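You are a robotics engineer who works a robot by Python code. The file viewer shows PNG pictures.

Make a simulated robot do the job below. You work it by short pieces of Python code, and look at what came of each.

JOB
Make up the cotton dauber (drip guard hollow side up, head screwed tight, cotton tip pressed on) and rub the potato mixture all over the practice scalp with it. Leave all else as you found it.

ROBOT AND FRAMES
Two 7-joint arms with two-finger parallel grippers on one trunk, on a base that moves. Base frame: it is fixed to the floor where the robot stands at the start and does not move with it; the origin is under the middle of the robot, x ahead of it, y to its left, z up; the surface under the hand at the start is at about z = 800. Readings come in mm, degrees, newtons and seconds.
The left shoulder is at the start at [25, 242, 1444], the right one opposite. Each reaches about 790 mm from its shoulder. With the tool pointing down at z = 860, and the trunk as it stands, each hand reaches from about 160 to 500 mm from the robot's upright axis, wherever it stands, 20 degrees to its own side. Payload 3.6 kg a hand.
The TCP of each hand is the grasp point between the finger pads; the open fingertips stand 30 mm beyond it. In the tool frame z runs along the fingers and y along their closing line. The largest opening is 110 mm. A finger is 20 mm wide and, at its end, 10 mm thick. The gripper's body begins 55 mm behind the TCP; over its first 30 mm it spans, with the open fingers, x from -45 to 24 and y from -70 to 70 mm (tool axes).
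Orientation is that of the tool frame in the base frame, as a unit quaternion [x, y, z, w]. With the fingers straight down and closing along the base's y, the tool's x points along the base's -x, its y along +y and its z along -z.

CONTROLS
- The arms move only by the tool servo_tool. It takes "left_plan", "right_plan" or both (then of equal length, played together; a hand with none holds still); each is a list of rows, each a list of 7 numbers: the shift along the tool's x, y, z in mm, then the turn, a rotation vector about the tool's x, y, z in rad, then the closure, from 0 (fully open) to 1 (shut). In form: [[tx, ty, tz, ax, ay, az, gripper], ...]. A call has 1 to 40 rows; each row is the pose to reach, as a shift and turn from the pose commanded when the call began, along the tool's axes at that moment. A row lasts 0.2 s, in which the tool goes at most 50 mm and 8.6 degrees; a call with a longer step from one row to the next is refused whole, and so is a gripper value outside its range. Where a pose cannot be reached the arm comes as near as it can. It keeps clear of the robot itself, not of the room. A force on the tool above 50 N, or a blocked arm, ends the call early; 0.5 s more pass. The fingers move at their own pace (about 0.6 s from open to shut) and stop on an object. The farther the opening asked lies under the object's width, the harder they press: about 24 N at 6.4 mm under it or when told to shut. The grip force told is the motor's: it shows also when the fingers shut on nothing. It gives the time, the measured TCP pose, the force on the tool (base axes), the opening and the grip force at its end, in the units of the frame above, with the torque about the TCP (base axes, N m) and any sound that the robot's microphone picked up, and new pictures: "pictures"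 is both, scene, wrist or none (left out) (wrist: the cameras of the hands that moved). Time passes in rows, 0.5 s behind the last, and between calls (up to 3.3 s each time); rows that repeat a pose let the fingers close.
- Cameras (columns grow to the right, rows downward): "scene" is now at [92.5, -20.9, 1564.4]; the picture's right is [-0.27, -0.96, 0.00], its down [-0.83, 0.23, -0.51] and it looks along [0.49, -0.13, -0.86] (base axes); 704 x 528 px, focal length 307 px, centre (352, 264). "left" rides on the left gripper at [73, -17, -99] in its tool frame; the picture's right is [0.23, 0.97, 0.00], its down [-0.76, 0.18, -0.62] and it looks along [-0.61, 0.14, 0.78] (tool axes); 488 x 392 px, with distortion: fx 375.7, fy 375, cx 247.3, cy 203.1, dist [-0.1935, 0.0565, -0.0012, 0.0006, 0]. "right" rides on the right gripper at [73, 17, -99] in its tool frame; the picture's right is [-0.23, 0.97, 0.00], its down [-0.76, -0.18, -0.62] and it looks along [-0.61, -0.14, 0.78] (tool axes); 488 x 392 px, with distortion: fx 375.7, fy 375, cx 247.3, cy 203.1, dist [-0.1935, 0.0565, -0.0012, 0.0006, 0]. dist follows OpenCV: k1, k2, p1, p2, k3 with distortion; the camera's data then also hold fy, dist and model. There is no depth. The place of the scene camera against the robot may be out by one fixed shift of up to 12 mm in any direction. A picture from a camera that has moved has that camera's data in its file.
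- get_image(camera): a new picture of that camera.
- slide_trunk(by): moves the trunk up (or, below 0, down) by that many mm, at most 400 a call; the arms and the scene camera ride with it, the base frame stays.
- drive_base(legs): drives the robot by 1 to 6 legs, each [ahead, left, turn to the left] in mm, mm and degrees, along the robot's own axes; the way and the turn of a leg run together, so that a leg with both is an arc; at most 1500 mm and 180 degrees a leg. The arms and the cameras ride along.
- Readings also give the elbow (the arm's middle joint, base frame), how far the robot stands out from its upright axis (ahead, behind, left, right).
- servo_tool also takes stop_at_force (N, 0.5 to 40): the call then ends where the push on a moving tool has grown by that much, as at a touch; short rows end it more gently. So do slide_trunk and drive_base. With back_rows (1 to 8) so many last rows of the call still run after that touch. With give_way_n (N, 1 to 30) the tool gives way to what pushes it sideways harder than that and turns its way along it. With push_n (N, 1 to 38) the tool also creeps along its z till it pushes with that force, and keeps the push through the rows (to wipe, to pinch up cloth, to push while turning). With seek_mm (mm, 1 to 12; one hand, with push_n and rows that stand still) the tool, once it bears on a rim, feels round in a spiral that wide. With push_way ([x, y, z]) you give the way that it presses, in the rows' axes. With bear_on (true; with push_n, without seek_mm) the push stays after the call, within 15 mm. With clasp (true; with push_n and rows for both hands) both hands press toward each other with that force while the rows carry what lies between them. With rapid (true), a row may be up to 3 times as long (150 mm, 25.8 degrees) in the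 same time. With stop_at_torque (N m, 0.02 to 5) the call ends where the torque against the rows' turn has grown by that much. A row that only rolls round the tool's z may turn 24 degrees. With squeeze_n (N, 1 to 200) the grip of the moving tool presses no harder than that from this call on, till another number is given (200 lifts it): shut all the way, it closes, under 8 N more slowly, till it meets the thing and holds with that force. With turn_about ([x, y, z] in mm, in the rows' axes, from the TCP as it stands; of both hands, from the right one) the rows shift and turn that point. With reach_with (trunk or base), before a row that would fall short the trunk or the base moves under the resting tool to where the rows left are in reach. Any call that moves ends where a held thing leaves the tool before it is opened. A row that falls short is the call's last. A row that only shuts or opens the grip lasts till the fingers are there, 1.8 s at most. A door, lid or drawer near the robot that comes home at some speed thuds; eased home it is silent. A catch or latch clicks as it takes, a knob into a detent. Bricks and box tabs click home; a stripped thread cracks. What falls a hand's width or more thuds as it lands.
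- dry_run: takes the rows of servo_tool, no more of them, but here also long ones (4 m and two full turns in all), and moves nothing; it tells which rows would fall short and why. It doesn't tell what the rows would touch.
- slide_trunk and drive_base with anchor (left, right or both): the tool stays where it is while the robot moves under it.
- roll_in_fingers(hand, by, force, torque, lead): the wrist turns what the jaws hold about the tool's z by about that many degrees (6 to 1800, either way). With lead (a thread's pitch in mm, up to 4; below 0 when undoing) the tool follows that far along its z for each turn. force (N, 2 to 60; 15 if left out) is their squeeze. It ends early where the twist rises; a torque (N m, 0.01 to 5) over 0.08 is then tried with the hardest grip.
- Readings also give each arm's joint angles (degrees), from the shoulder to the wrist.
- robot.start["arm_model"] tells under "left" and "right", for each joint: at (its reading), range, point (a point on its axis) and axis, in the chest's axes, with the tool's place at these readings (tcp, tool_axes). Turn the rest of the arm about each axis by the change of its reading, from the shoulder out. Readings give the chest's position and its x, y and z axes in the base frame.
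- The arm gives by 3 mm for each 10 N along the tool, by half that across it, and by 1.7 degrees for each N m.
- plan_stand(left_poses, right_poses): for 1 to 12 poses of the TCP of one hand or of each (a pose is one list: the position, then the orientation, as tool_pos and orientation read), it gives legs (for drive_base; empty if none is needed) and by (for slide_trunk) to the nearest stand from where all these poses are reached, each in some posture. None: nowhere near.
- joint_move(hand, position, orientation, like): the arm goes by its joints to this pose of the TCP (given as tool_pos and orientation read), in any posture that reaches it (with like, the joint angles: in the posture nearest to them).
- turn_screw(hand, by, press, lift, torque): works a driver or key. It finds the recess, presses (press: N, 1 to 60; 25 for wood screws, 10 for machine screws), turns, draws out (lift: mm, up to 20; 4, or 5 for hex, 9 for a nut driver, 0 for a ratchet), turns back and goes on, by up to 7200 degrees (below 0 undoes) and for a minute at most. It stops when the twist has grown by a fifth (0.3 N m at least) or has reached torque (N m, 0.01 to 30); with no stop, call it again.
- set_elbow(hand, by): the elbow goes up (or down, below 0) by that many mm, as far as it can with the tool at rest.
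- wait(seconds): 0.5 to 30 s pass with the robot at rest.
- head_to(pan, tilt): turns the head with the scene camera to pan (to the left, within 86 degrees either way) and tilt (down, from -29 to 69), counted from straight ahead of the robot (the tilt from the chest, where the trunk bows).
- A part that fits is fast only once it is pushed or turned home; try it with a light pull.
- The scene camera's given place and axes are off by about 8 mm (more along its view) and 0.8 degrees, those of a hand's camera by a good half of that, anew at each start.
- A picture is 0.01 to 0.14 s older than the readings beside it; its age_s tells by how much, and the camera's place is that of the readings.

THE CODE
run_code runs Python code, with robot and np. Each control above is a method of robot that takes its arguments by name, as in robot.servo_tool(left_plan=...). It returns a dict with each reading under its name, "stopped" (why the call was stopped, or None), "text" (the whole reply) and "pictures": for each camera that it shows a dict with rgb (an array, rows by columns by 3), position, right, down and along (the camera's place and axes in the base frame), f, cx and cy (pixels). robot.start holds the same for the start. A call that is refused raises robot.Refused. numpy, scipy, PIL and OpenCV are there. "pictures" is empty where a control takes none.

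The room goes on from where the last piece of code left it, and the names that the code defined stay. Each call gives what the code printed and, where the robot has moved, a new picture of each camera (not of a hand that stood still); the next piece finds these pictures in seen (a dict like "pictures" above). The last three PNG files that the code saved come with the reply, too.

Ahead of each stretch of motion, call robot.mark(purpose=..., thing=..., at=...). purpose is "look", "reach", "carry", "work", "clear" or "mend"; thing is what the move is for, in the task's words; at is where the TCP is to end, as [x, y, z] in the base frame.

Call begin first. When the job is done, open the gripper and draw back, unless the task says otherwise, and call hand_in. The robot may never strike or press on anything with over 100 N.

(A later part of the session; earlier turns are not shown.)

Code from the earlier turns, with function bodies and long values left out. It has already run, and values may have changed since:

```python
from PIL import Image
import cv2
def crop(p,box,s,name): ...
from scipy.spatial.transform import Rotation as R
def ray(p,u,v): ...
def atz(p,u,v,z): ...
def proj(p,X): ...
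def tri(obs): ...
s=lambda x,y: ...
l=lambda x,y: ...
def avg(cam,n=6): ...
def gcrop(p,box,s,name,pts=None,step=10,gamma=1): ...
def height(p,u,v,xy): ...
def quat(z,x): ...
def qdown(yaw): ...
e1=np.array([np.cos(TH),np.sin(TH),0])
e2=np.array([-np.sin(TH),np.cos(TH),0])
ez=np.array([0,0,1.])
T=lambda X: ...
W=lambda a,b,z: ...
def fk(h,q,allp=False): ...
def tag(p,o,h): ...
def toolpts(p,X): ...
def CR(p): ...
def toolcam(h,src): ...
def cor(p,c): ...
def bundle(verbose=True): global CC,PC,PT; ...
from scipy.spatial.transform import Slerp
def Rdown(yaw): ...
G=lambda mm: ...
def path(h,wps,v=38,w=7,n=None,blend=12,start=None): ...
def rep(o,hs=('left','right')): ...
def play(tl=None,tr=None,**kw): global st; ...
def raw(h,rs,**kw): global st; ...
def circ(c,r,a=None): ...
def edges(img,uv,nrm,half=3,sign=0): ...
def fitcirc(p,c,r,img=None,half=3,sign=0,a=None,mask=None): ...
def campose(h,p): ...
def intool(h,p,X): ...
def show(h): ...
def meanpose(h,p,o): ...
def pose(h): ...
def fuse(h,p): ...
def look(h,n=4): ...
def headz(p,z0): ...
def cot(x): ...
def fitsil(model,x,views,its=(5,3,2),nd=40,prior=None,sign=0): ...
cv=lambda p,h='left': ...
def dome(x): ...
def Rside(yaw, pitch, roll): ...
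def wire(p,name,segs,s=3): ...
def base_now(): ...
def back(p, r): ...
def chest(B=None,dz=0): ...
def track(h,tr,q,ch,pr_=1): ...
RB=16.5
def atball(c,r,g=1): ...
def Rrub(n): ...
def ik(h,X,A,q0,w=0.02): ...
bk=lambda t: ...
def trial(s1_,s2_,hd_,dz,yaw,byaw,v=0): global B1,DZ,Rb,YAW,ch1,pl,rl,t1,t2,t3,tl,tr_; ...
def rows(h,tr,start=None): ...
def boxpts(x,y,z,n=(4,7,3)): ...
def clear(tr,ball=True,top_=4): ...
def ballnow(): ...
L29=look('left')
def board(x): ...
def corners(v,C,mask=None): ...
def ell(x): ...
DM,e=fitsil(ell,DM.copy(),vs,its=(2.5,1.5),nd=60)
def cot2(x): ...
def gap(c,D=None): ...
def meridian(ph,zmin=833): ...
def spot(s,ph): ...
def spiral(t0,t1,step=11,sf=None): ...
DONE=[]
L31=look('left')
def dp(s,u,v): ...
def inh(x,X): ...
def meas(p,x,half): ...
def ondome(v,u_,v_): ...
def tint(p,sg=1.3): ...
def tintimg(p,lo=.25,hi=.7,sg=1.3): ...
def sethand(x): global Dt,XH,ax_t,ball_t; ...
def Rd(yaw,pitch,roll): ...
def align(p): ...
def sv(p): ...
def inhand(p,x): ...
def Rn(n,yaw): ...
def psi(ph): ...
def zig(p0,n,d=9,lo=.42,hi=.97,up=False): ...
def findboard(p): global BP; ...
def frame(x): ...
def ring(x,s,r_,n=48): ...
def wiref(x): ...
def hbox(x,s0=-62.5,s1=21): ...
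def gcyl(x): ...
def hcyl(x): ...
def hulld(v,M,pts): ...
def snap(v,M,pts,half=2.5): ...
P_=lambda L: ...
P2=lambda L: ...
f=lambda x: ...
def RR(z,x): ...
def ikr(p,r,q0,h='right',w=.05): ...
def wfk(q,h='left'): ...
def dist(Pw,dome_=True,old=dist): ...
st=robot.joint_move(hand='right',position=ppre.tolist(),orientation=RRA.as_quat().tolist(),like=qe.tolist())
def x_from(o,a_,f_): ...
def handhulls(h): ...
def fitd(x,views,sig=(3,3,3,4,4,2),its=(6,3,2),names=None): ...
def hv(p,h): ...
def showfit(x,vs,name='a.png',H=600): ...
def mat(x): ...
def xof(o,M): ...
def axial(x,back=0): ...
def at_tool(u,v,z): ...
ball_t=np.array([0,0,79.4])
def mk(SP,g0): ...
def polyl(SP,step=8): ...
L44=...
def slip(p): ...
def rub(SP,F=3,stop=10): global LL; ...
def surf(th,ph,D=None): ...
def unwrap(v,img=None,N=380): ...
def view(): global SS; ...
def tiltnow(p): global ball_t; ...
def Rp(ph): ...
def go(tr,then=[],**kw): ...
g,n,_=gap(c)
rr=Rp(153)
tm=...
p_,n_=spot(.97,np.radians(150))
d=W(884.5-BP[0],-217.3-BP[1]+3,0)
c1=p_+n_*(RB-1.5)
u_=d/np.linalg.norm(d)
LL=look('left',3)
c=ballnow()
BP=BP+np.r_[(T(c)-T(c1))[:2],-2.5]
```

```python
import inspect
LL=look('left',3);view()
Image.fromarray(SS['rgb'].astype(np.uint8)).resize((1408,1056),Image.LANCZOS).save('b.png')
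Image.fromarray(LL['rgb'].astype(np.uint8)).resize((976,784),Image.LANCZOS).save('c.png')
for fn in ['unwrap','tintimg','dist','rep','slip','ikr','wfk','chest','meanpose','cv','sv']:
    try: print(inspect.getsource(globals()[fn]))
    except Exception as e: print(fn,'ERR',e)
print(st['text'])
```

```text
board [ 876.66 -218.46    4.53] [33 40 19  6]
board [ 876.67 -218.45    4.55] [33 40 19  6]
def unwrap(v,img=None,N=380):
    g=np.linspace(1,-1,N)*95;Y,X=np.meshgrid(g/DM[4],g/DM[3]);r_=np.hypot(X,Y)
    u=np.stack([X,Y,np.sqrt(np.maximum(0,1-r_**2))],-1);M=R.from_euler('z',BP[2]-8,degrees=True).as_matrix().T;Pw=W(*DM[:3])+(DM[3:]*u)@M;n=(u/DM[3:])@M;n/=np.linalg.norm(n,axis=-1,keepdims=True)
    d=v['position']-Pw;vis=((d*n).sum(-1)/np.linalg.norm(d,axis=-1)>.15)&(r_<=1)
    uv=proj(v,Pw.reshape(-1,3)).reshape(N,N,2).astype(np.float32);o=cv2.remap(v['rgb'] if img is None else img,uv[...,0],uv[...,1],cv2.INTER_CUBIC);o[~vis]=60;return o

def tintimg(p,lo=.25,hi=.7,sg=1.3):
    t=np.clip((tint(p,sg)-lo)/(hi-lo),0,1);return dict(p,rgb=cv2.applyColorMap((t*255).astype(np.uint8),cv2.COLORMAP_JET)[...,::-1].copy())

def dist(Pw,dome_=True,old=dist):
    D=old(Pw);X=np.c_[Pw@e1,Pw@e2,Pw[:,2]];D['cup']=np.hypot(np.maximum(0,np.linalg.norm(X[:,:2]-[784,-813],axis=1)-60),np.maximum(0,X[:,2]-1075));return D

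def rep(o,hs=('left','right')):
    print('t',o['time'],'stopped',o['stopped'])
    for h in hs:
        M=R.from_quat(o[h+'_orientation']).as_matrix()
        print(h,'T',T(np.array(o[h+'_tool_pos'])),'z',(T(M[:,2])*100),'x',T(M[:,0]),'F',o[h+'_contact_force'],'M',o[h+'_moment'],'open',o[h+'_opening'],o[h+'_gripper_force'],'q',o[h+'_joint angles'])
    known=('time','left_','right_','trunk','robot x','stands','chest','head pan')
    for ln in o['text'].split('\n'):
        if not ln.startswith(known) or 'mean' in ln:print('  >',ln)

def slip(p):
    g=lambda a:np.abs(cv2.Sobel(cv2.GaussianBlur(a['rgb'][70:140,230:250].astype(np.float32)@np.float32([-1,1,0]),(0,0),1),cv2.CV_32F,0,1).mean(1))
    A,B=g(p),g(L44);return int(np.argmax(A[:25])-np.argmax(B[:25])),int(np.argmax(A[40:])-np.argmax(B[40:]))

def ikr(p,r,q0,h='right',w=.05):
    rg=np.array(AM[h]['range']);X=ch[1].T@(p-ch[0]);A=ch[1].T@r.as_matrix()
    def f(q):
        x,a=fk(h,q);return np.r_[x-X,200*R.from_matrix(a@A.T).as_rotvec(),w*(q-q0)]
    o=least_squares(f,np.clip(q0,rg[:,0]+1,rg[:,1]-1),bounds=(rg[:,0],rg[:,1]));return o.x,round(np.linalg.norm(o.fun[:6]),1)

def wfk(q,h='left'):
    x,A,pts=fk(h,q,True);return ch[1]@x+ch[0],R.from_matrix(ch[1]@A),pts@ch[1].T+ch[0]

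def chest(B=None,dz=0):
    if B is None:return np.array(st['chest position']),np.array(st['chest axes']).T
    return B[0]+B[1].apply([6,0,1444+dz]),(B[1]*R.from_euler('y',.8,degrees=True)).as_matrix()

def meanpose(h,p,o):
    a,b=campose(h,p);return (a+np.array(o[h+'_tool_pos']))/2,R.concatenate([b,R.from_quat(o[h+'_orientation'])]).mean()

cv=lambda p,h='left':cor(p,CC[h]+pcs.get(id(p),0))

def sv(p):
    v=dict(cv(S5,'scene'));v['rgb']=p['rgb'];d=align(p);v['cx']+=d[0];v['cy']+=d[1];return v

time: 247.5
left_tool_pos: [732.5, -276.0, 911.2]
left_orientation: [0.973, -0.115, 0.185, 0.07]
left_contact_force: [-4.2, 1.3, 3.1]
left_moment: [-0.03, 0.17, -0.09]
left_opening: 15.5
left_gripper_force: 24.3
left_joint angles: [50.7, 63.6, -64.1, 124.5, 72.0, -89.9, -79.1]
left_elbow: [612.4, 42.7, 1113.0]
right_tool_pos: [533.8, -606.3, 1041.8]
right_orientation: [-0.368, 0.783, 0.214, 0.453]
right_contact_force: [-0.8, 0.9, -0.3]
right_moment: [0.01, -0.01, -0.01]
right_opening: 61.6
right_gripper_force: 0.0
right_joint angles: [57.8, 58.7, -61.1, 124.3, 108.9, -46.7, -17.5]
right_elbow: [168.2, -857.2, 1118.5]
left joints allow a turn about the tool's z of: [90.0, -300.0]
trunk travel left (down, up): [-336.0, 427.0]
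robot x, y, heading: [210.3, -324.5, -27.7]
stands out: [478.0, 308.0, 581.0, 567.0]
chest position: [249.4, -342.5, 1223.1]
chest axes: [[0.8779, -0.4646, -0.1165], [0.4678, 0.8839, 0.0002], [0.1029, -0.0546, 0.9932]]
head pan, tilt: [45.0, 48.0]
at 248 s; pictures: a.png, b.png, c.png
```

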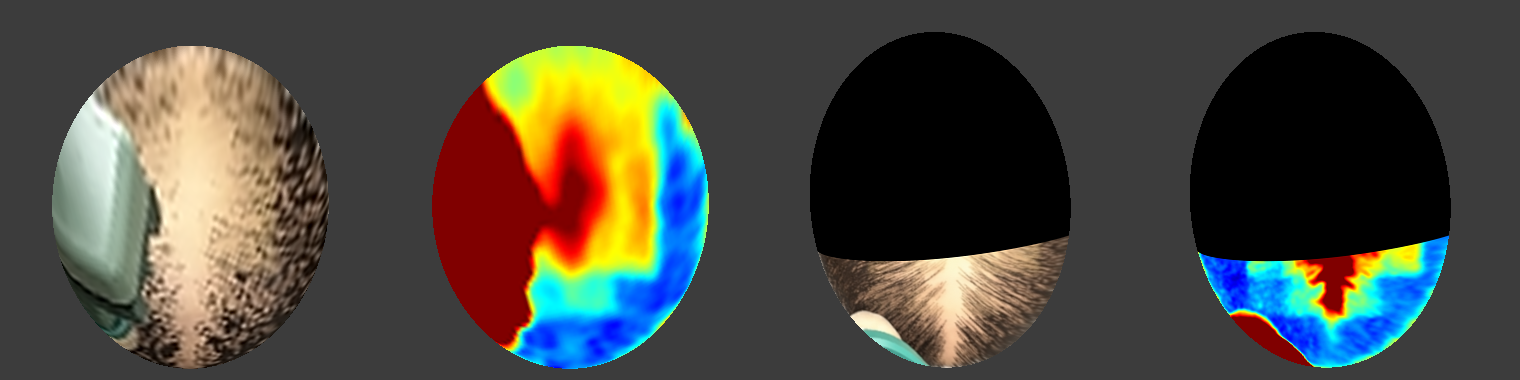

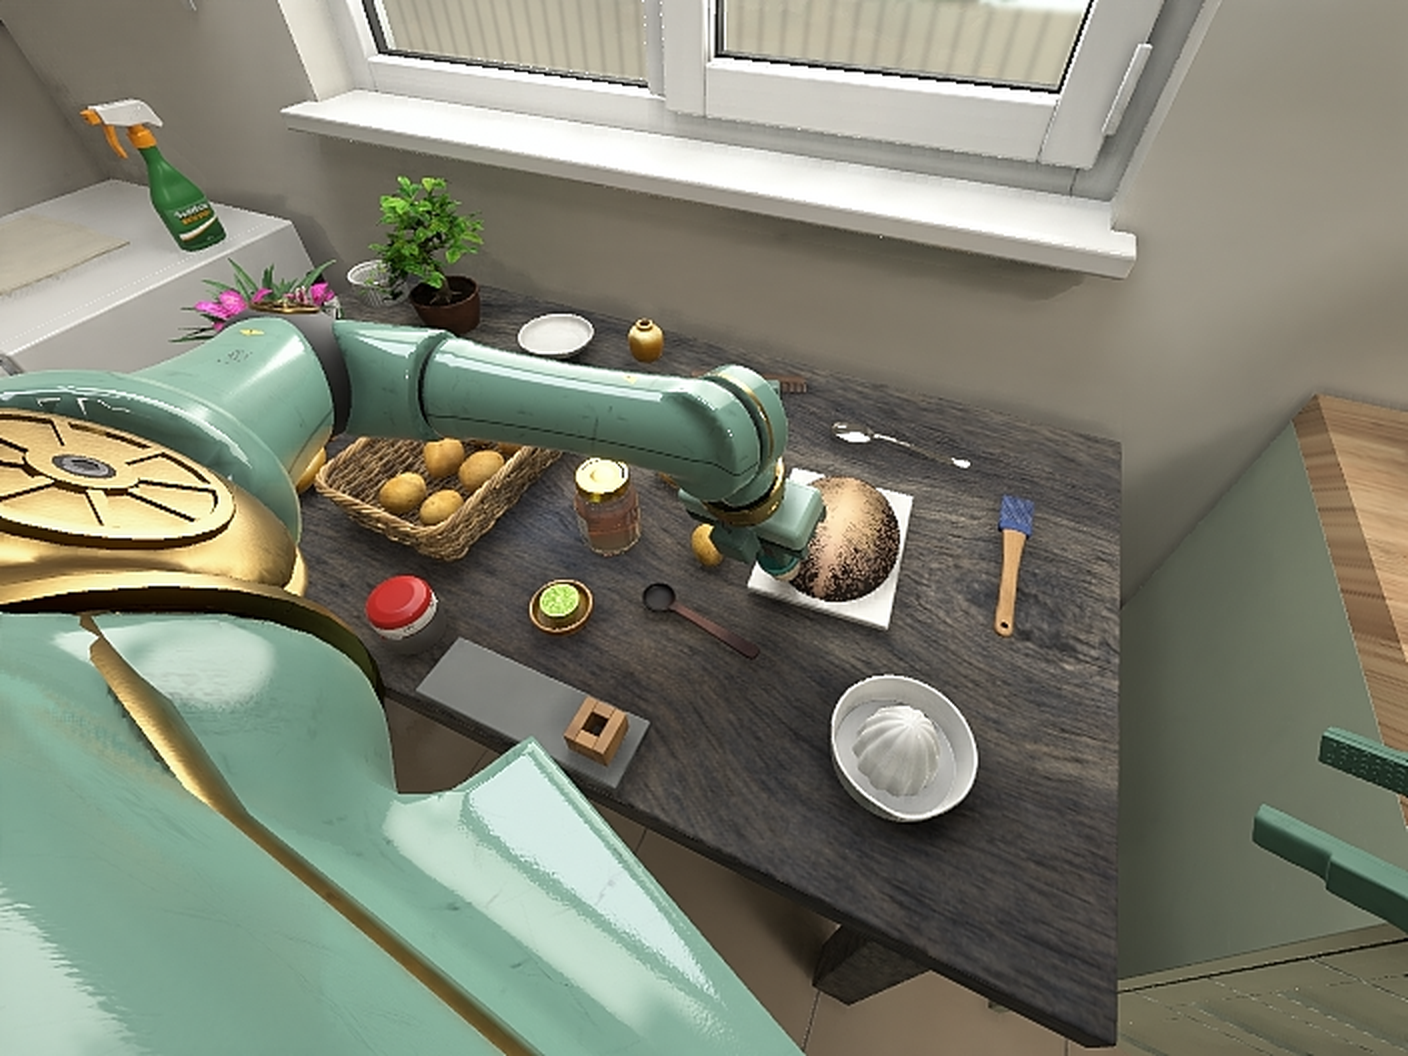

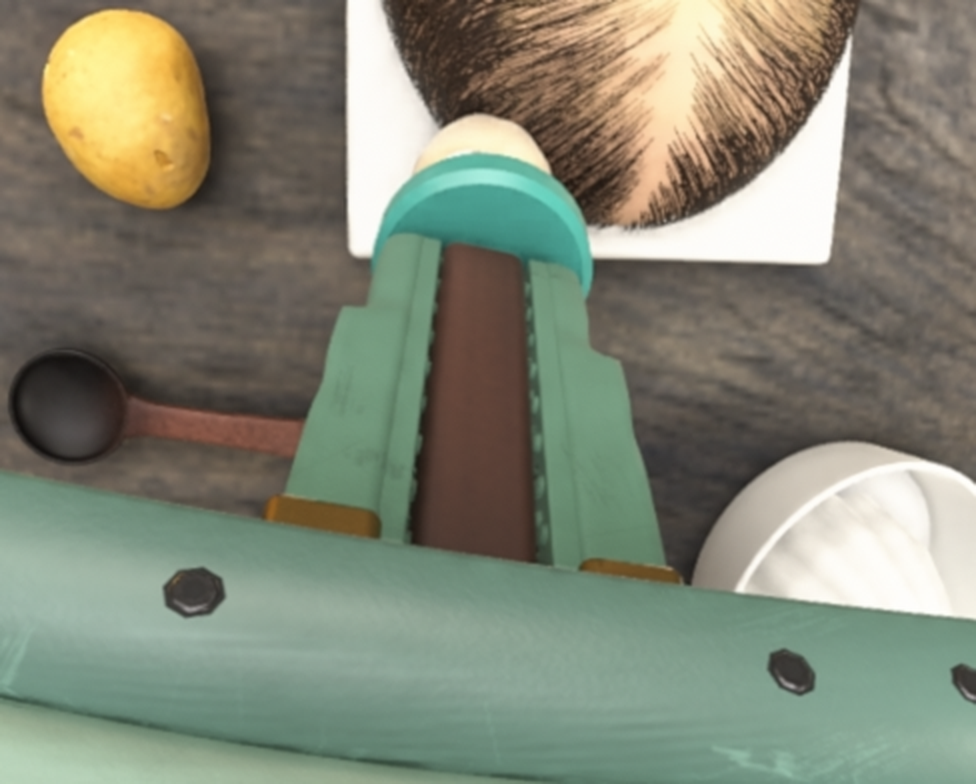

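```python
pics={k:v for k,v in globals().items() if isinstance(v,dict) and 'rgb' in v and getattr(v['rgb'],'shape',(0,))[0]==392}
for k,v in pics.items():
    print(k,T(np.array(v['position'])).round(),v['rgb'][63:72,232:250].reshape(-1,3).mean(0).round(),v['rgb'][150:220,238:255].reshape(-1,3).mean(0).round())
print(len(DONE),[round(float(np.linalg.norm(np.diff([p for p,n in D],axis=0),axis=1).sum())) for D in DONE])
for s in (.5,.55,.6,.72,.8,.88):
    for ph in (90,135,180):
        p,n=spot(s,np.radians(ph));print(s,ph,(T(p)-DM[:3]).round(1),np.degrees(np.arccos(n[2])).round())
```

```text
Rr [ 417. -162. 1170.] [111. 103.  97.] [98. 89. 85.]
L [ 255.   97. 1168.] [119. 102.  79.] [73. 66. 55.]
q [ 905. -131. 1005.] [90. 85. 80.] [145. 187. 158.]
R0 [ 417. -161. 1169.] [108. 100.  94.] [95. 86. 82.]
L0 [ 256.   98. 1168.] [125. 107.  83.] [77. 69. 58.]
L1 [ 425.  -27. 1168.] [124. 150. 142.] [150. 139. 103.]
R1 [ 551. -306. 1169.] [228. 220. 213.] [111. 102.  96.]
LT [ 75.  -7. -99.] [124. 150. 142.] [150. 139. 103.]
RT [ 70.  27. -99.] [228. 220. 213.] [111. 102.  96.]
L2 [529. -66. 999.] [110. 163. 153.] [198. 197. 190.]
p [ 936. -172. 1041.] [255. 242. 201.] [83. 60. 51.]
L3 [531. -65. 947.] [107. 107. 101.] [ 96. 137. 127.]
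L4 [ 541. -138. 1055.] [88. 86. 77.] [ 94. 130. 120.]
q3 [528. -63. 946.] [107. 107. 101.] [ 96. 137. 127.]
L5 [ 532. -160. 1047.] [80. 54. 39.] [ 93. 130. 120.]
L6 [ 533. -162. 1030.] [155. 110.  68.] [100. 131. 122.]
L7 [ 566. -121.  980.] [100. 138. 124.] [118. 140. 131.]
L8 [ 567. -119.  957.] [108. 185. 171.] [ 57. 125. 112.]
L9 [ 546. -153. 1065.] [ 64. 133. 117.] [150. 141. 127.]
L10 [ 537. -166. 1047.] [81. 54. 35.] [174. 169. 155.]
L11 [ 611. -148. 1047.] [97. 65. 44.] [168. 155. 133.]
L12 [ 610. -149. 1044.] [98. 66. 44.] [180. 167. 145.]
L13 [ 527.  -26. 1044.] [96. 68. 45.] [162. 154. 142.]
r0 [ 416. -160. 1167.] [108. 100.  94.] [95. 86. 82.]
r1 [ 549. -305. 1167.] [228. 220. 213.] [111. 102.  96.]
L14 [518. 124. 988.] [98. 98. 93.] [116. 111. 107.]
L15 [518. 122. 951.] [128. 128. 122.] [165. 158. 147.]
L16 [ 507. -110. 1087.] [197. 186. 164.] [181. 175. 163.]
L17 [ 487. -111. 1069.] [51. 94. 78.] [191. 184. 171.]
L18 [ 488. -111. 1062.] [ 63. 102.  84.] [190. 182. 169.]
L19 [ 487. -111. 1068.] [61. 98. 79.] [178. 171. 158.]
L20 [ 486. -111. 1062.] [60. 88. 71.] [202. 194. 181.]
L21 [ 411. -111.  758.] [44. 34. 28.] [143. 140. 135.]
L22 [ 478. -111.  771.] [56. 54. 47.] [37. 34. 28.]
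L23 [ 478. -111.  770.] [56. 54. 47.] [32. 31. 25.]
L24 [ 478. -110.  821.] [148. 143. 134.] [23. 23. 19.]
L25 [ 601.  399. 1118.] [83. 72. 63.] [35. 38. 31.]
L26 [ 633.  457. 1013.] [55. 47. 41.] [38. 37. 29.]
L27 [ 632.  458. 1072.] [69. 70. 51.] [33. 35. 29.]
L28 [ 761. -118. 1129.] [87. 73. 63.] [34. 38. 31.]
L29 [ 787. -174. 1148.] [94. 78. 66.] [34. 38. 31.]
L30 [ 807. -207. 1058.] [92. 75. 64.] [35. 38. 32.]
L31 [ 858. -207. 1055.] [93. 74. 62.] [43. 41. 34.]
lt [ 74.  -3. -98.] [124. 150. 142.] [150. 139. 103.]
LL [ 797. -147. 1029.] [252. 241. 205.] [95. 68. 57.]
L32 [ 770. -199. 1010.] [90. 74. 62.] [28. 35. 29.]
L33 [ 905. -128. 1005.] [90. 85. 80.] [145. 187. 158.]
L34 [1010.  -95. 1002.] [141. 112. 101.] [69. 81. 70.]
q2 [1010.  -99. 1002.] [141. 112. 101.] [69. 81. 70.]
L35 [1029.  -96.  952.] [110.  89.  81.] [86. 66. 58.]
L36 [ 994. -112. 1042.] [134. 111. 100.] [91. 76. 69.]
R2 [ 533. -598. 1028.] [146. 137. 114.] [155. 140. 125.]
r2 [ 533. -597. 1026.] [146. 137. 114.] [155. 140. 125.]
R3 [ 511. -551. 1036.] [185. 170. 151.] [55. 54. 43.]
L37 [ 802. -360. 1027.] [91. 74. 65.] [54. 47. 42.]
R4 [ 543. -491. 1039.] [216. 192. 163.] [70. 71. 60.]
L38 [ 802. -360. 1027.] [86. 70. 61.] [51. 46. 41.]
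R5 [ 567. -570.  993.] [133. 113.  85.] [62. 62. 51.]
L39 [ 790. -383. 1196.] [69. 61. 50.] [189. 165. 135.]
L40 [ 761. -421. 1106.] [126. 159. 134.] [59. 44. 35.]
R6 [ 567. -570.  993.] [131. 112.  84.] [59. 59. 48.]
L41 [ 761. -419. 1106.] [223. 199. 168.] [62. 46. 36.]
R7 [ 535. -622. 1028.] [135. 123. 103.] [138. 151. 138.]
L42 [ 666.  459. 1018.] [233. 204. 167.] [88. 63. 53.]
L43 [ 664.  459. 1078.] [254. 248. 224.] [100.  71.  61.]
L44 [ 939. -253. 1073.] [249. 234. 198.] [79. 58. 49.]
4 [338, 293, 310, 293]
0.5 90 [-3.1 39.4 36.5] 23.0
0.5 135 [-36.8  24.5  36.8] 20.0
0.5 180 [-48.4  -3.9  37. ] 18.0
0.55 90 [-3.4 43.1 34.8] 26.0
0.55 135 [-40.3  26.9  35.2] 23.0
0.55 180 [-53.   -4.2  35.4] 20.0
0.6 90 [-3.7 46.6 33. ] 29.0
0.6 135 [-43.7  29.2  33.4] 26.0
0.6 180 [-57.6  -4.6  33.7] 23.0
0.72 90 [-4.4 54.7 27.7] 38.0
0.72 135 [-51.6  34.4  28.2] 34.0
0.72 180 [-68.2  -5.4  28.5] 30.0
0.8 90 [-4.7 59.6 23.4] 45.0
0.8 135 [-56.4  37.6  23.9] 41.0
0.8 180 [-74.7  -5.9  24.1] 37.0
0.88 90 [-5.1 63.9 18.6] 53.0
0.88 135 [-60.7  40.5  18.8] 50.0
0.88 180 [-80.6  -6.4  19. ] 46.0
at 248 s; pictures: none, as the robot has not moved
```

```python
def ring(SP,F=1.5,stop=8,g0=None):
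    global LL
    a,b=pose('left');c=a+b.apply(ball_t)
    if g0 is None:g0=float(np.clip(gap(c)[0],-3,1))
    PN,Rs,Cs=mk(SP,g0);tr=[atball(c_,r) for c_,r in zip(Cs,Rs)]
    dr=robot.dry_run(left_plan=rows('left',tr))['text']
    print(len(tr),'rows; first step',np.linalg.norm(Cs[0]-c).round(1),'g0',round(g0,1),dr);clear(tr,False,3)
    if not dr.startswith('every'):return
    robot.mark(purpose='work',thing='rub the potato mixture over the practice scalp',at=[float(x) for x in tr[-1][0]])
    play(tl=tr,push_n=F,push_way=[float(x) for x in b.inv().apply(-ez)],**({'stop_at_force':stop} if stop else {}))
    LL=look('left',3);view();c=ballnow();g,n,tp=gap(c);Fv=np.array(st['left_contact_force']);DONE.append(PN)
    print('gap',round(g,2),np.degrees(tp).round(),'Fn',round(Fv@n,1),'Ft',np.linalg.norm(Fv-n*(Fv@n)).round(1),'slip',slip(LL),'dz',(c-Cs[-1]).round(1))
ring(polyl([(.92,147),(.88,160),(.88,222)],6),1.5,8,-2.2)
```

```text
18 rows; first step 7.8 g0 -2.2 every row is in reach
[(('head', 'dome'), (25.9, 17)), (('guard', 'dome'), (38.1, 17)), (('head', 'board'), (45.8, 0))]
t 250.5 stopped stopped in row 9 (left hand): the force on the tool changed by as much as was asked; the commanded pose now lies on the row's line, as far along as the tool got
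left T [ 752.81 -221.89  914.2 ] z [ 38.32  -3.27 -92.31] x [ 0.92 -0.09  0.38] F [0.3, 0.7, -0.5] M [-0.02, 0.0, 0.03] open 15.5 23.7 q [56.2, 51.4, -68.7, 123.0, 76.0, -108.8, -65.0]
  > left joints allow a turn about the tool's z of: [110.0, -290.0]
  > stopped in row 9 (left hand): the force on the tool changed by as much as was asked; the commanded pose now lies on the row's line, as far along as the tool got
board [ 878.95 -220.48    5.7 ] [30 39  9 11]
board [ 878.98 -220.48    5.71] [30 39  9 11]
ball [ 785.82 -224.72  842.85]
gap -3.64 [  68. -184.] Fn -0.5 Ft 0.8 slip (-4, -3) dz [-20.6  53.2  -3.9]
at 251 s; pictures: scene, left, a.png
```

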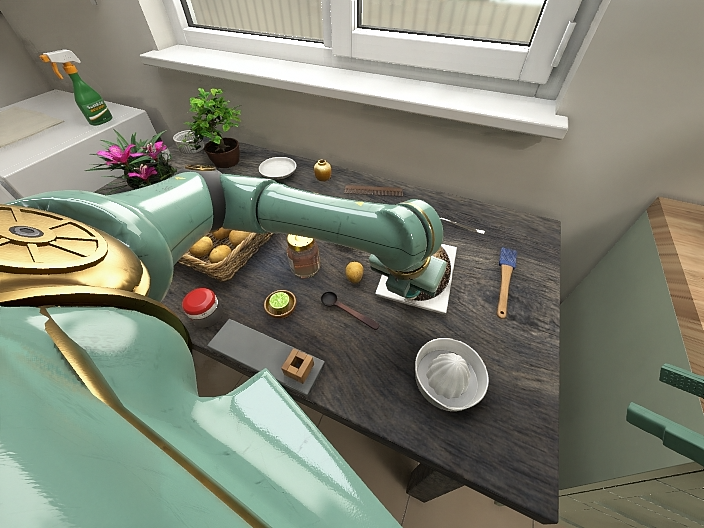

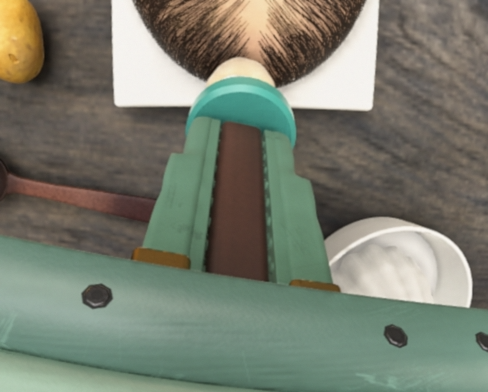

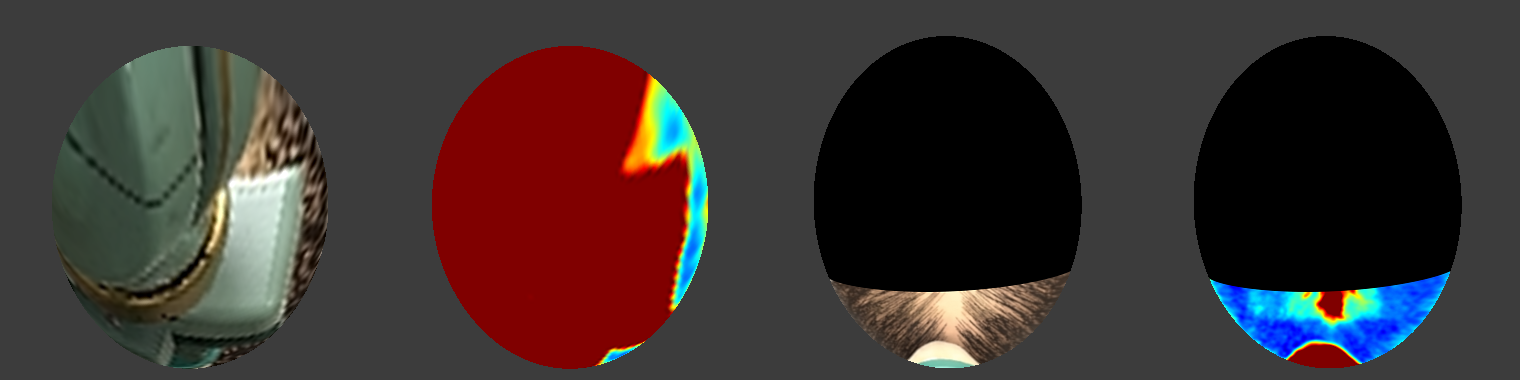

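```python
def hop(s,ph,g1=-1.5,lift=4,mid=[]):
    c=ballnow();g,n,tp=gap(c);ph0=np.degrees(tp[1]);ph0+=360*np.round((ph-ph0)/360)
    s0=min(np.linspace(0.05,1,96),key=lambda s_:np.linalg.norm(spot(s_,tp[1])[0]-surf(*tp)[0]))
    SP=polyl([(s0,ph0)]+mid+[(s,ph)],9);k=len(SP);u=np.arange(1,k+1)/k
    gs=g+(g1-g)*u+lift*np.sqrt(np.clip(np.sin(np.pi*u),0,1))
    tr=[atball(mk([sp],g_)[2][0],Rp(sp[1])) for sp,g_ in zip(SP,gs)]
    robot.mark(purpose='work',thing='rub the potato mixture over the practice scalp',at=[float(x) for x in tr[-1][0]])
    go(tr);print('gap',gap(ballnow())[0])
hop(.66,178,-3,3)
```

```text
ball [ 785.82 -224.72  842.85]
t 251.7 stopped None
left T [ 778.9  -220.75  935.  ] z [ 36.81  -4.36 -92.88] x [ 0.92 -0.1   0.37] F [0.3, -0.7, 0.2] M [0.0, 0.05, -0.01] open 15.5 24.4 q [59.5, 51.5, -66.4, 119.2, 80.8, -108.1, -70.4]
  > left joints allow a turn about the tool's z of: [100.0, -240.0]
ball [ 810.51 -224.34  861.93]
gap -3.1771235703118474
at 252 s; pictures: scene, left
```

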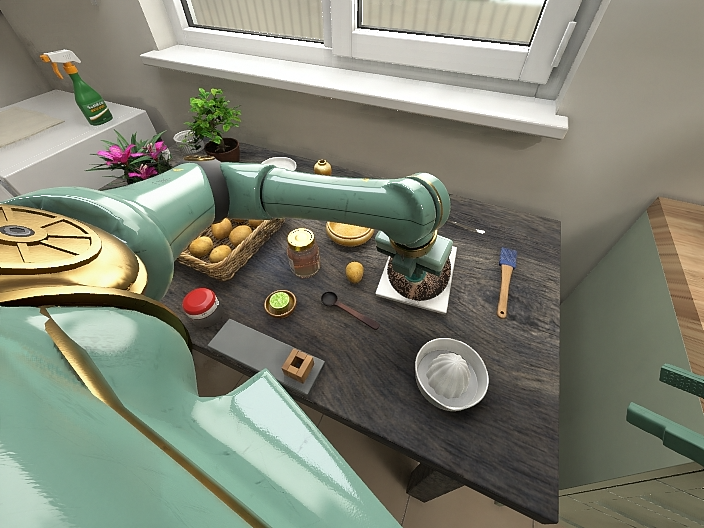

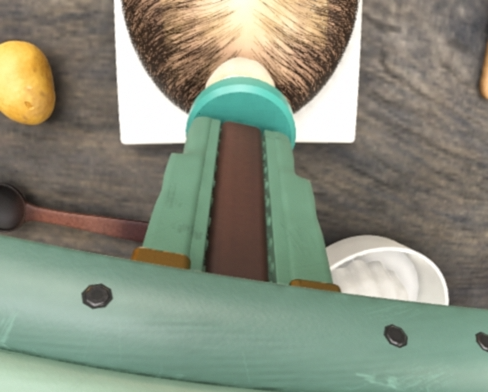

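```python
ring(polyl([(.66,178),(.68,215),(.66,270),(.68,312)],6),2.5,10,-3.7)
```

```text
27 rows; first step 6.5 g0 -3.7 every row is in reach
[(('head', 'dome'), (20.2, 26)), (('guard', 'dome'), (31.0, 26)), (('fing', 'dome'), (47.7, 26))]
t 259.3 stopped None
left T [ 906.58 -270.56  935.7 ] z [ 26.6   13.23 -95.48] x [ 0.96 -0.14  0.25] F [-1.3, -1.9, 2.8] M [-0.07, 0.03, 0.02] open 15.5 23.8 q [72.0, 27.9, -66.6, 73.1, 85.9, -112.9, -91.3]
  > left joints allow a turn about the tool's z of: [80.0, -260.0]
board [ 878.7  -221.26    5.74] [38 32 10 39]
board [ 878.63 -221.27    5.72] [39 31 10 39]
ball [ 930.65 -260.46  860.53]
gap -2.62 [ 47. -48.] Fn 2.9 Ft 2.2 slip (-4, -3) dz [-0.3 -1.1  1. ]
at 259 s; pictures: scene, left, a.png
```

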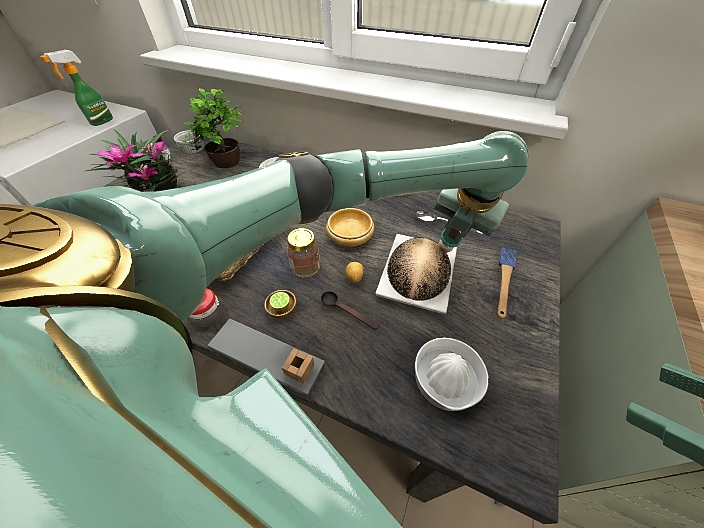

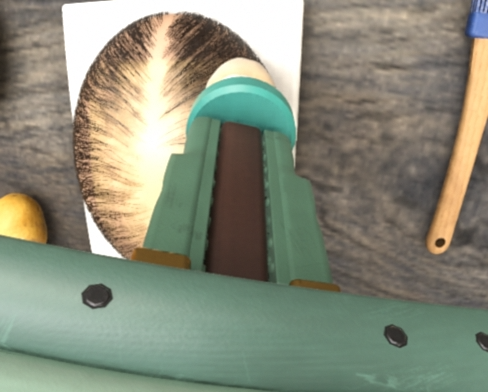

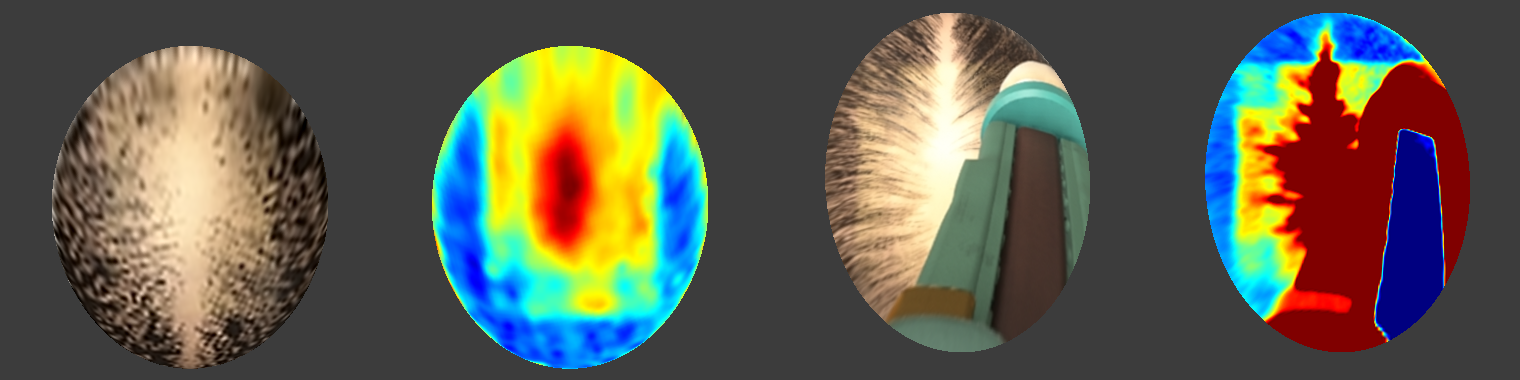

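```python
def cells(p,v,nx=8,ny=6,c=21.2,m=.3):
    out=np.full((nx,ny),np.nan);M=R.from_euler('z',BP[2]-8,degrees=True).as_matrix().T
    for i in range(nx):
        for j in range(ny):
            g=np.linspace(-m,m,25);X,Y=np.meshgrid(((nx-1)/2-i+g)*c/DM[3],((ny-1)/2-j+g)*c/DM[4]);r_=np.hypot(X,Y);ok=r_<.97
            if ok.sum()<100:continue
            u=np.stack([X,Y,np.sqrt(np.maximum(0,1-r_**2))],-1)[ok];uv=proj(v,W(*DM[:3])+(DM[3:]*u)@M).astype(np.float32)
            a=cv2.remap(p['rgb'].astype(np.float32),uv[None,:,0],uv[None,:,1],cv2.INTER_LINEAR)[0];k=(a[:,0]<238)&(a[:,0]>a[:,1]+3)
            if k.sum()>100:a=a[k].mean(0);out[i,j]=(a[1]-a[2])/(a[0]-a[2])
    print(np.array2string(out,precision=2,floatmode='fixed'));return out
SS=look('scene',6);C0=cells(SS,sv(SS));cells(LL,cv(LL))
a=SS['rgb'][228:315,372:462].astype(np.float32);g=a.mean(2,keepdims=True);a2=np.clip(g+(a-g)*2,0,255)
Image.fromarray(np.hstack([a.astype(np.uint8),tintimg(SS,.35,.65,.8)['rgb'][228:315,372:462]])).resize((1440,696),Image.BICUBIC).save('a.png')
```

```text
[[ nan 0.52 0.53 0.53 0.54  nan]
 [0.52 0.50 0.54 0.55 0.52 0.54]
 [0.44 0.55 0.56 0.56 0.52 0.48]
 [0.42 0.54  nan 0.57 0.54 0.44]
 [0.41 0.54 0.59 0.56 0.56 0.42]
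 [0.40 0.48 0.54 0.55 0.53 0.43]
 [0.41 0.43 0.48 0.54 0.48 0.44]
 [ nan 0.40 0.42 0.41 0.42  nan]]
[[ nan 0.42 0.43 0.41 0.41  nan]
 [0.44 0.48 0.55 0.53  nan  nan]
 [0.43 0.54  nan  nan  nan  nan]
 [0.42 0.55  nan  nan 0.31 0.34]
 [0.44 0.54  nan  nan 0.30 0.30]
 [0.44 0.49 0.59  nan 0.30 0.30]
 [0.44 0.46 0.62 0.63 0.29 0.29]
 [ nan  nan  nan  nan 0.32  nan]]
at 259 s; pictures: a.png
```

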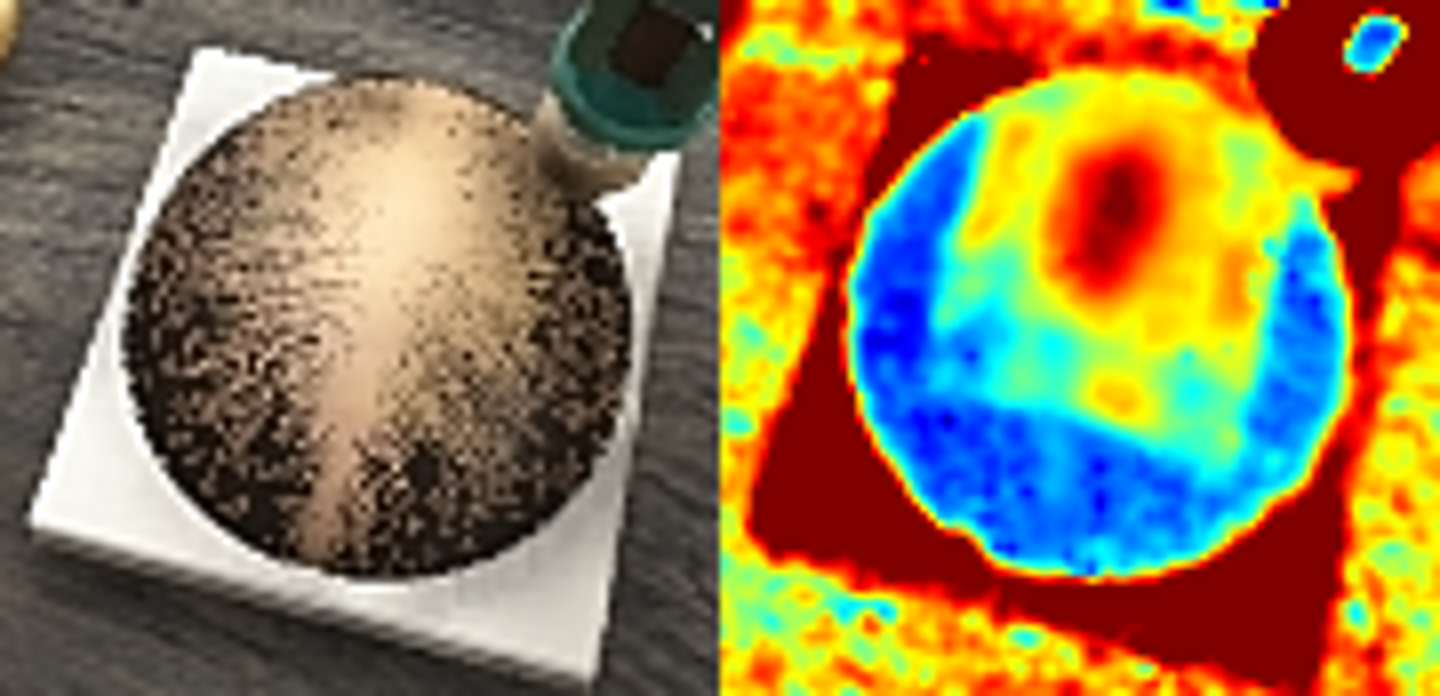

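```python
ring(polyl([(.68,312),(.68,335),(.62,362),(.62,412),(.68,412),(.68,384),(.74,384),(.74,410),(.64,455),(.52,485)],8.5),2.5,10,-2.6)
```

```text
34 rows; first step 8.6 g0 -2.6 every row is in reach
[(('head', 'dome'), (20.2, 2)), (('guard', 'dome'), (30.4, 18)), (('fing', 'dome'), (45.7, 18))]
t 272.3 stopped None
left T [ 812.76 -169.94  937.6 ] z [ 34.29 -19.73 -91.84] x [ 0.93 -0.04  0.36] F [-0.3, 2.3, 3.0] M [0.11, -0.04, 0.08] open 15.5 24.4 q [49.9, 61.9, -53.8, 115.2, 80.6, -87.7, -91.2]
  > left joints allow a turn about the tool's z of: [80.0, -260.0]
board [ 878.74 -220.81    5.86] [34 39 10 24]
board [ 878.77 -220.78    5.87] [33 40 10 24]
ball [ 842.3  -185.09  865.56]
gap -3.75 [ 37. 124.] Fn 3.6 Ft 1.1 slip (-8, -7) dz [-0.5  1.9 -2. ]
at 272 s; pictures: scene, left, a.png
```

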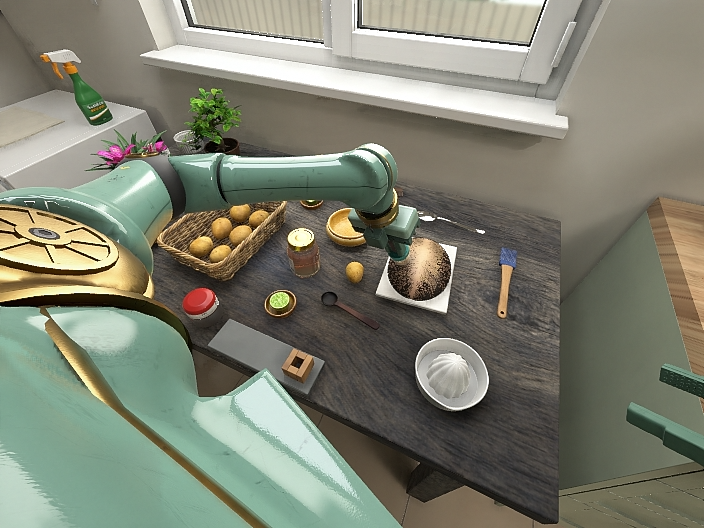

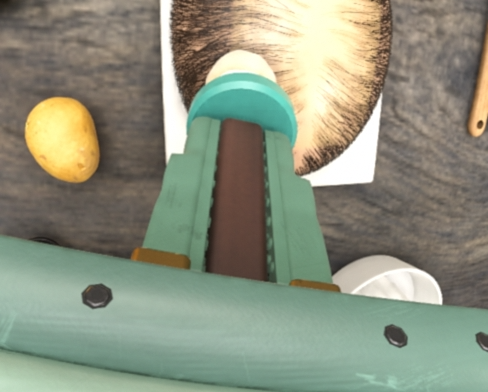

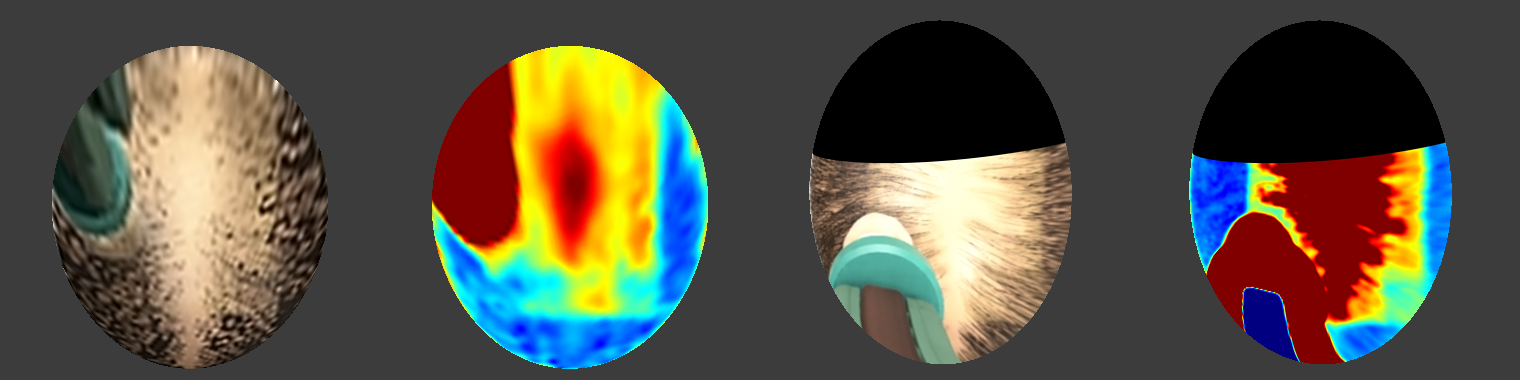

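```python
tiltnow(LL);g_=gap(ballnow())[0];print(g_)
ring(polyl([(.52,124),(.52,168),(.57,168),(.57,116),(.63,120),(.63,160),(.69,160),(.69,129),(.73,131),(.71,155),(.62,180),(.64,232),(.70,232),(.70,204)],9.2),2.5,10,float(np.clip(g_,-5,-3)))
```

```text
ball in tool [ 6.09  0.   79.4 ]
ball [ 845.54 -185.24  866.81]
-3.343129585994344
40 rows; first step 11.1 g0 -3.3 every row is in reach
[(('head', 'dome'), (27.1, 35)), (('guard', 'dome'), (40.6, 35)), (('fing', 'dome'), (53.5, 35))]
t 284.0 stopped stopped in row 28 (left hand): the force on the tool changed by as much as was asked; the commanded pose now lies on the row's line, as far along as the tool got
left T [ 774.61 -205.29  931.  ] z [ 37.66  -8.31 -92.26] x [ 0.92 -0.07  0.38] F [-1.1, 0.0, 1.3] M [-0.06, -0.03, -0.01] open 15.5 23.8 q [52.9, 54.6, -60.5, 121.7, 77.6, -104.5, -73.3]
  > left joints allow a turn about the tool's z of: [100.0, -250.0]
  > stopped in row 28 (left hand): the force on the tool changed by as much as was asked; the commanded pose now lies on the row's line, as far along as the tool got
board [ 879.22 -221.43    6.07] [35 40 11 13]
board [ 879.23 -221.42    6.07] [34 40 11 13]
ball [ 809.88 -212.18  860.02]
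gap -3.82 [ 47. 164.] Fn 1.6 Ft 0.5 slip (-8, -7) dz [ 0.6 40.3  0.7]
at 284 s; pictures: scene, left, a.png
```

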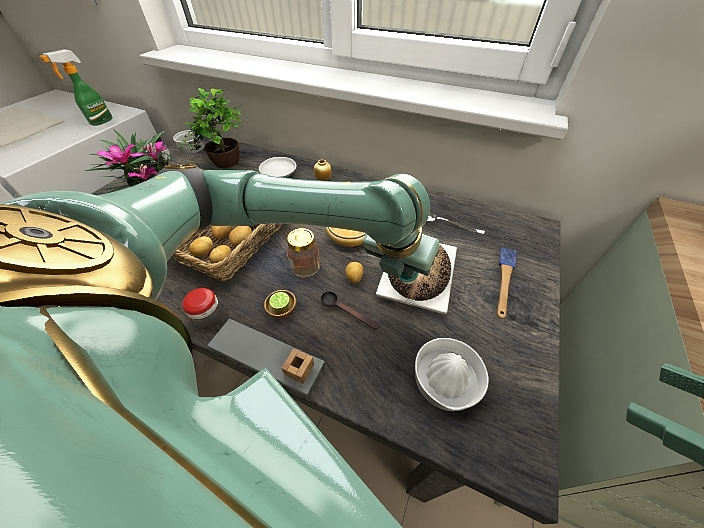

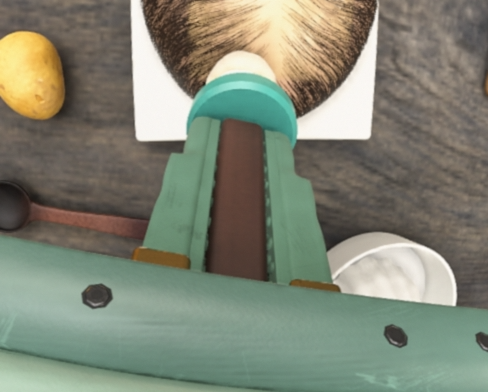

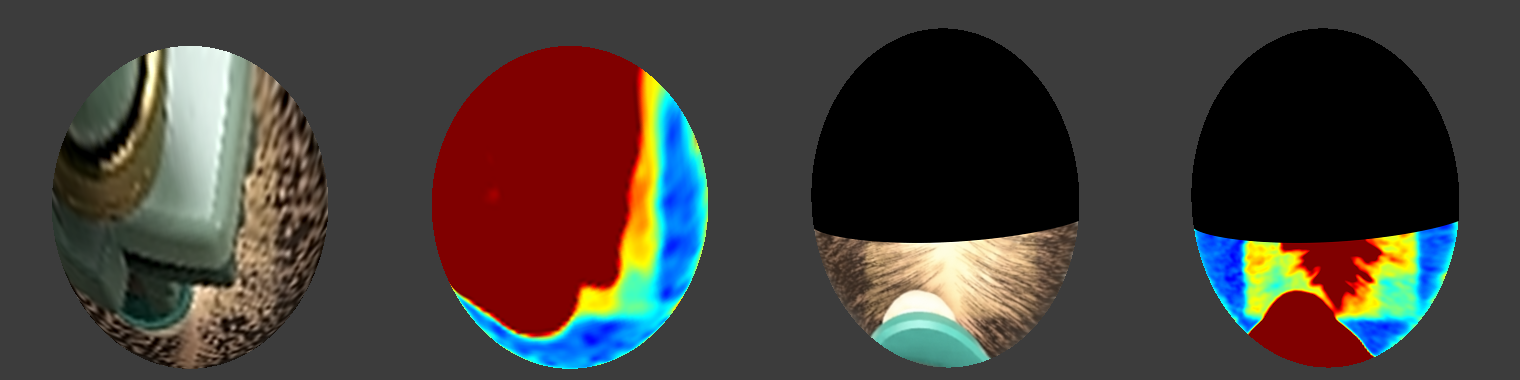

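```python
cells(LL,cv(LL))
ring(polyl([(.68,164),(.68,185),(.665,232),(.68,232),(.68,204),(.71,204),(.71,230)],7),2.5,10,-4.0)
cells(LL,cv(LL));cells(SS,sv(SS))
```

```text
[[ nan  nan  nan  nan  nan  nan]
 [ nan  nan  nan  nan  nan  nan]
 [ nan  nan  nan  nan  nan  nan]
 [ nan  nan  nan  nan  nan  nan]
 [ nan  nan  nan  nan  nan  nan]
 [0.41 0.54  nan  nan 0.54 0.42]
 [0.42 0.51 0.53 0.57 0.49 0.44]
 [ nan  nan  nan 0.44 0.42  nan]]
23 rows; first step 7.6 g0 -4.0 every row is in reach
[(('head', 'dome'), (26.6, 22)), (('guard', 'dome'), (40.1, 22)), (('fing', 'dome'), (52.9, 22))]
t 291.2 stopped None
left T [ 803.18 -282.87  929.  ] z [ 34.7   12.81 -92.91] x [ 0.93 -0.15  0.33] F [-1.4, -1.0, 1.8] M [-0.05, 0.12, 0.0] open 15.5 23.8 q [65.2, 33.4, -69.9, 102.1, 87.4, -125.6, -64.0]
  > left joints allow a turn about the tool's z of: [100.0, -280.0]
board [ 879.66 -221.79    6.11] [40 16  0 38]
board [ 879.68 -221.77    6.14] [40 16  0 37]
ball [ 835.9  -274.43  857.21]
gap -3.44 [  51. -131.] Fn 2.4 Ft 0.6 slip (-8, -6) dz [-1.1 -1.1 -0.3]
[[ nan  nan  nan  nan  nan  nan]
 [ nan  nan  nan  nan  nan  nan]
 [ nan  nan  nan  nan  nan  nan]
 [ nan  nan  nan  nan  nan  nan]
 [0.43 0.54  nan  nan 0.54 0.41]
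 [0.43 0.54  nan 0.55 0.54 0.44]
 [0.44 0.52 0.55 0.54  nan  nan]
 [ nan 0.42 0.42 0.43  nan  nan]]
[[ nan 0.55 0.54 0.66  nan  nan]
 [0.50 0.54 0.55 0.67  nan  nan]
 [0.44 0.55 0.56 0.73  nan  nan]
 [0.41 0.55 0.59 0.75  nan  nan]
 [0.42 0.54 0.58 0.57 0.58  nan]
 [0.41 0.54 0.55 0.55 0.58  nan]
 [0.42 0.52 0.53 0.55 0.53 0.53]
 [ nan 0.41 0.41 0.41 0.42  nan]]
at 291 s; pictures: scene, left, a.png
```

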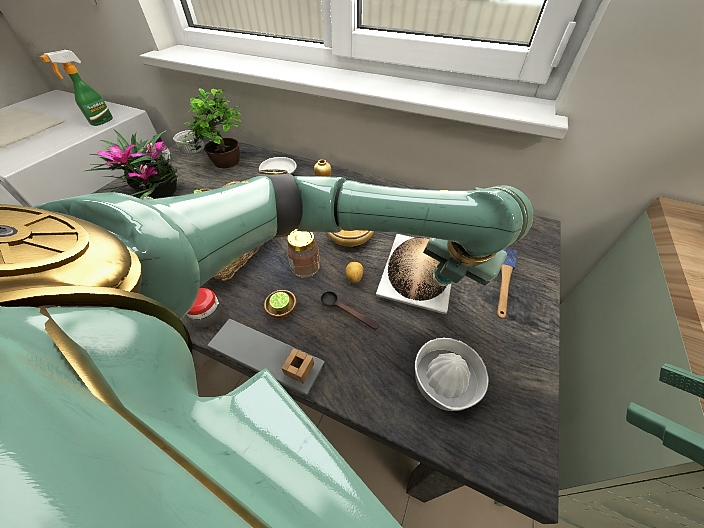

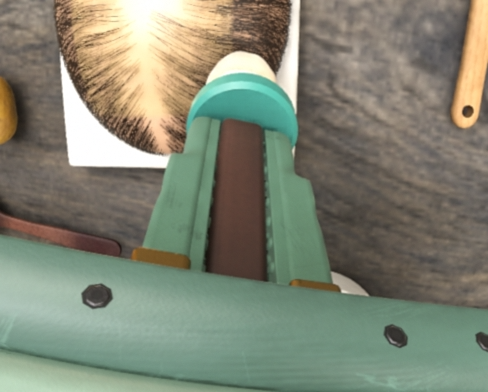

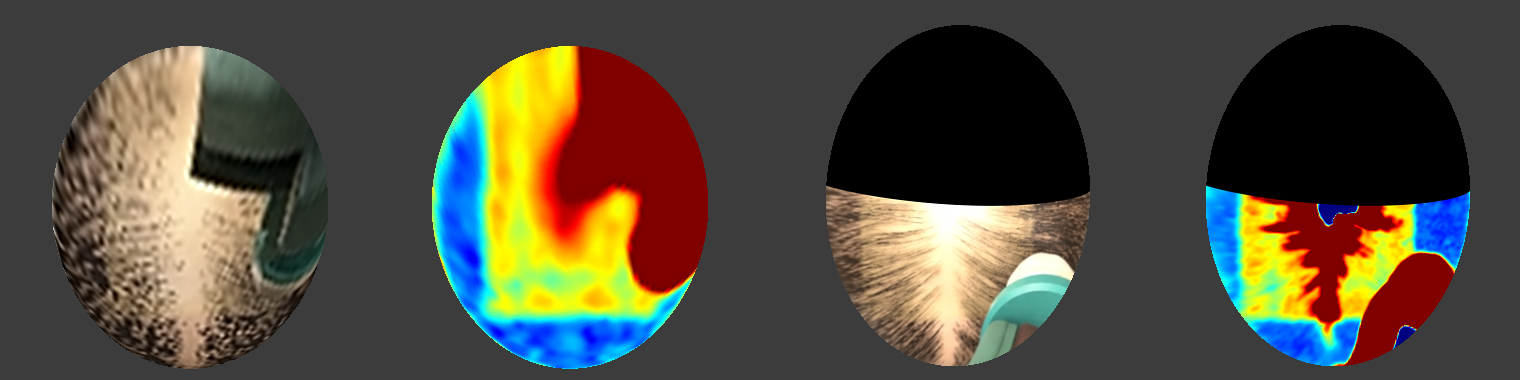

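```python
LL=look('left',8);SS=look('scene',8)
def fine(p,v,sg=7,N=475,lo=.40,hi=.60):
    u=unwrap(v,p['rgb'].astype(np.uint8),N).astype(np.float32);k=((u[...,0]<232)&(u[...,0]>u[...,1]+3)).astype(np.float32);k=cv2.erode(k,np.ones((3,3)))
    b=lambda x:cv2.GaussianBlur(x*k,(0,0),sg);t=b(u[...,1]-u[...,2])/np.maximum(b(u[...,0]-u[...,2]),1e-3)
    o=cv2.applyColorMap((np.clip((t-lo)/(hi-lo),0,1)*255).astype(np.uint8),cv2.COLORMAP_JET)[...,::-1].copy();o[b(np.ones_like(k))<.25]=60
    for i in range(-3,4):
        for j in range(-2,3):cv2.circle(o,(int(N/2+j*21.2*N/190),int(N/2+i*21.2*N/190)),2,(0,0,0),-1)
    return np.vstack([u.astype(np.uint8),o])
Image.fromarray(np.hstack([fine(LL,cv(LL)),fine(SS,sv(SS))])).save('a.png')
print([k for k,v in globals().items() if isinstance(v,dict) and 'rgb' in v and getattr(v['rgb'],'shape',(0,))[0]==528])
bp=BP.copy();BP=np.array([884.5,-217.3,0]);DM[:2]=BP[:2]
Image.fromarray(np.hstack([fine(p_,cv(p_)) for p_ in (L29,L31,L44)])).save('b.png')
BP=bp;DM[:2]=BP[:2]
```

```text
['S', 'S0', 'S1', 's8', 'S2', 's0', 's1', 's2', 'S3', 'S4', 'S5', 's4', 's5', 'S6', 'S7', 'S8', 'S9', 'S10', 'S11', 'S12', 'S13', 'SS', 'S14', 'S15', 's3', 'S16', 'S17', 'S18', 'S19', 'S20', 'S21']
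at 291 s; pictures: a.png, b.png
```

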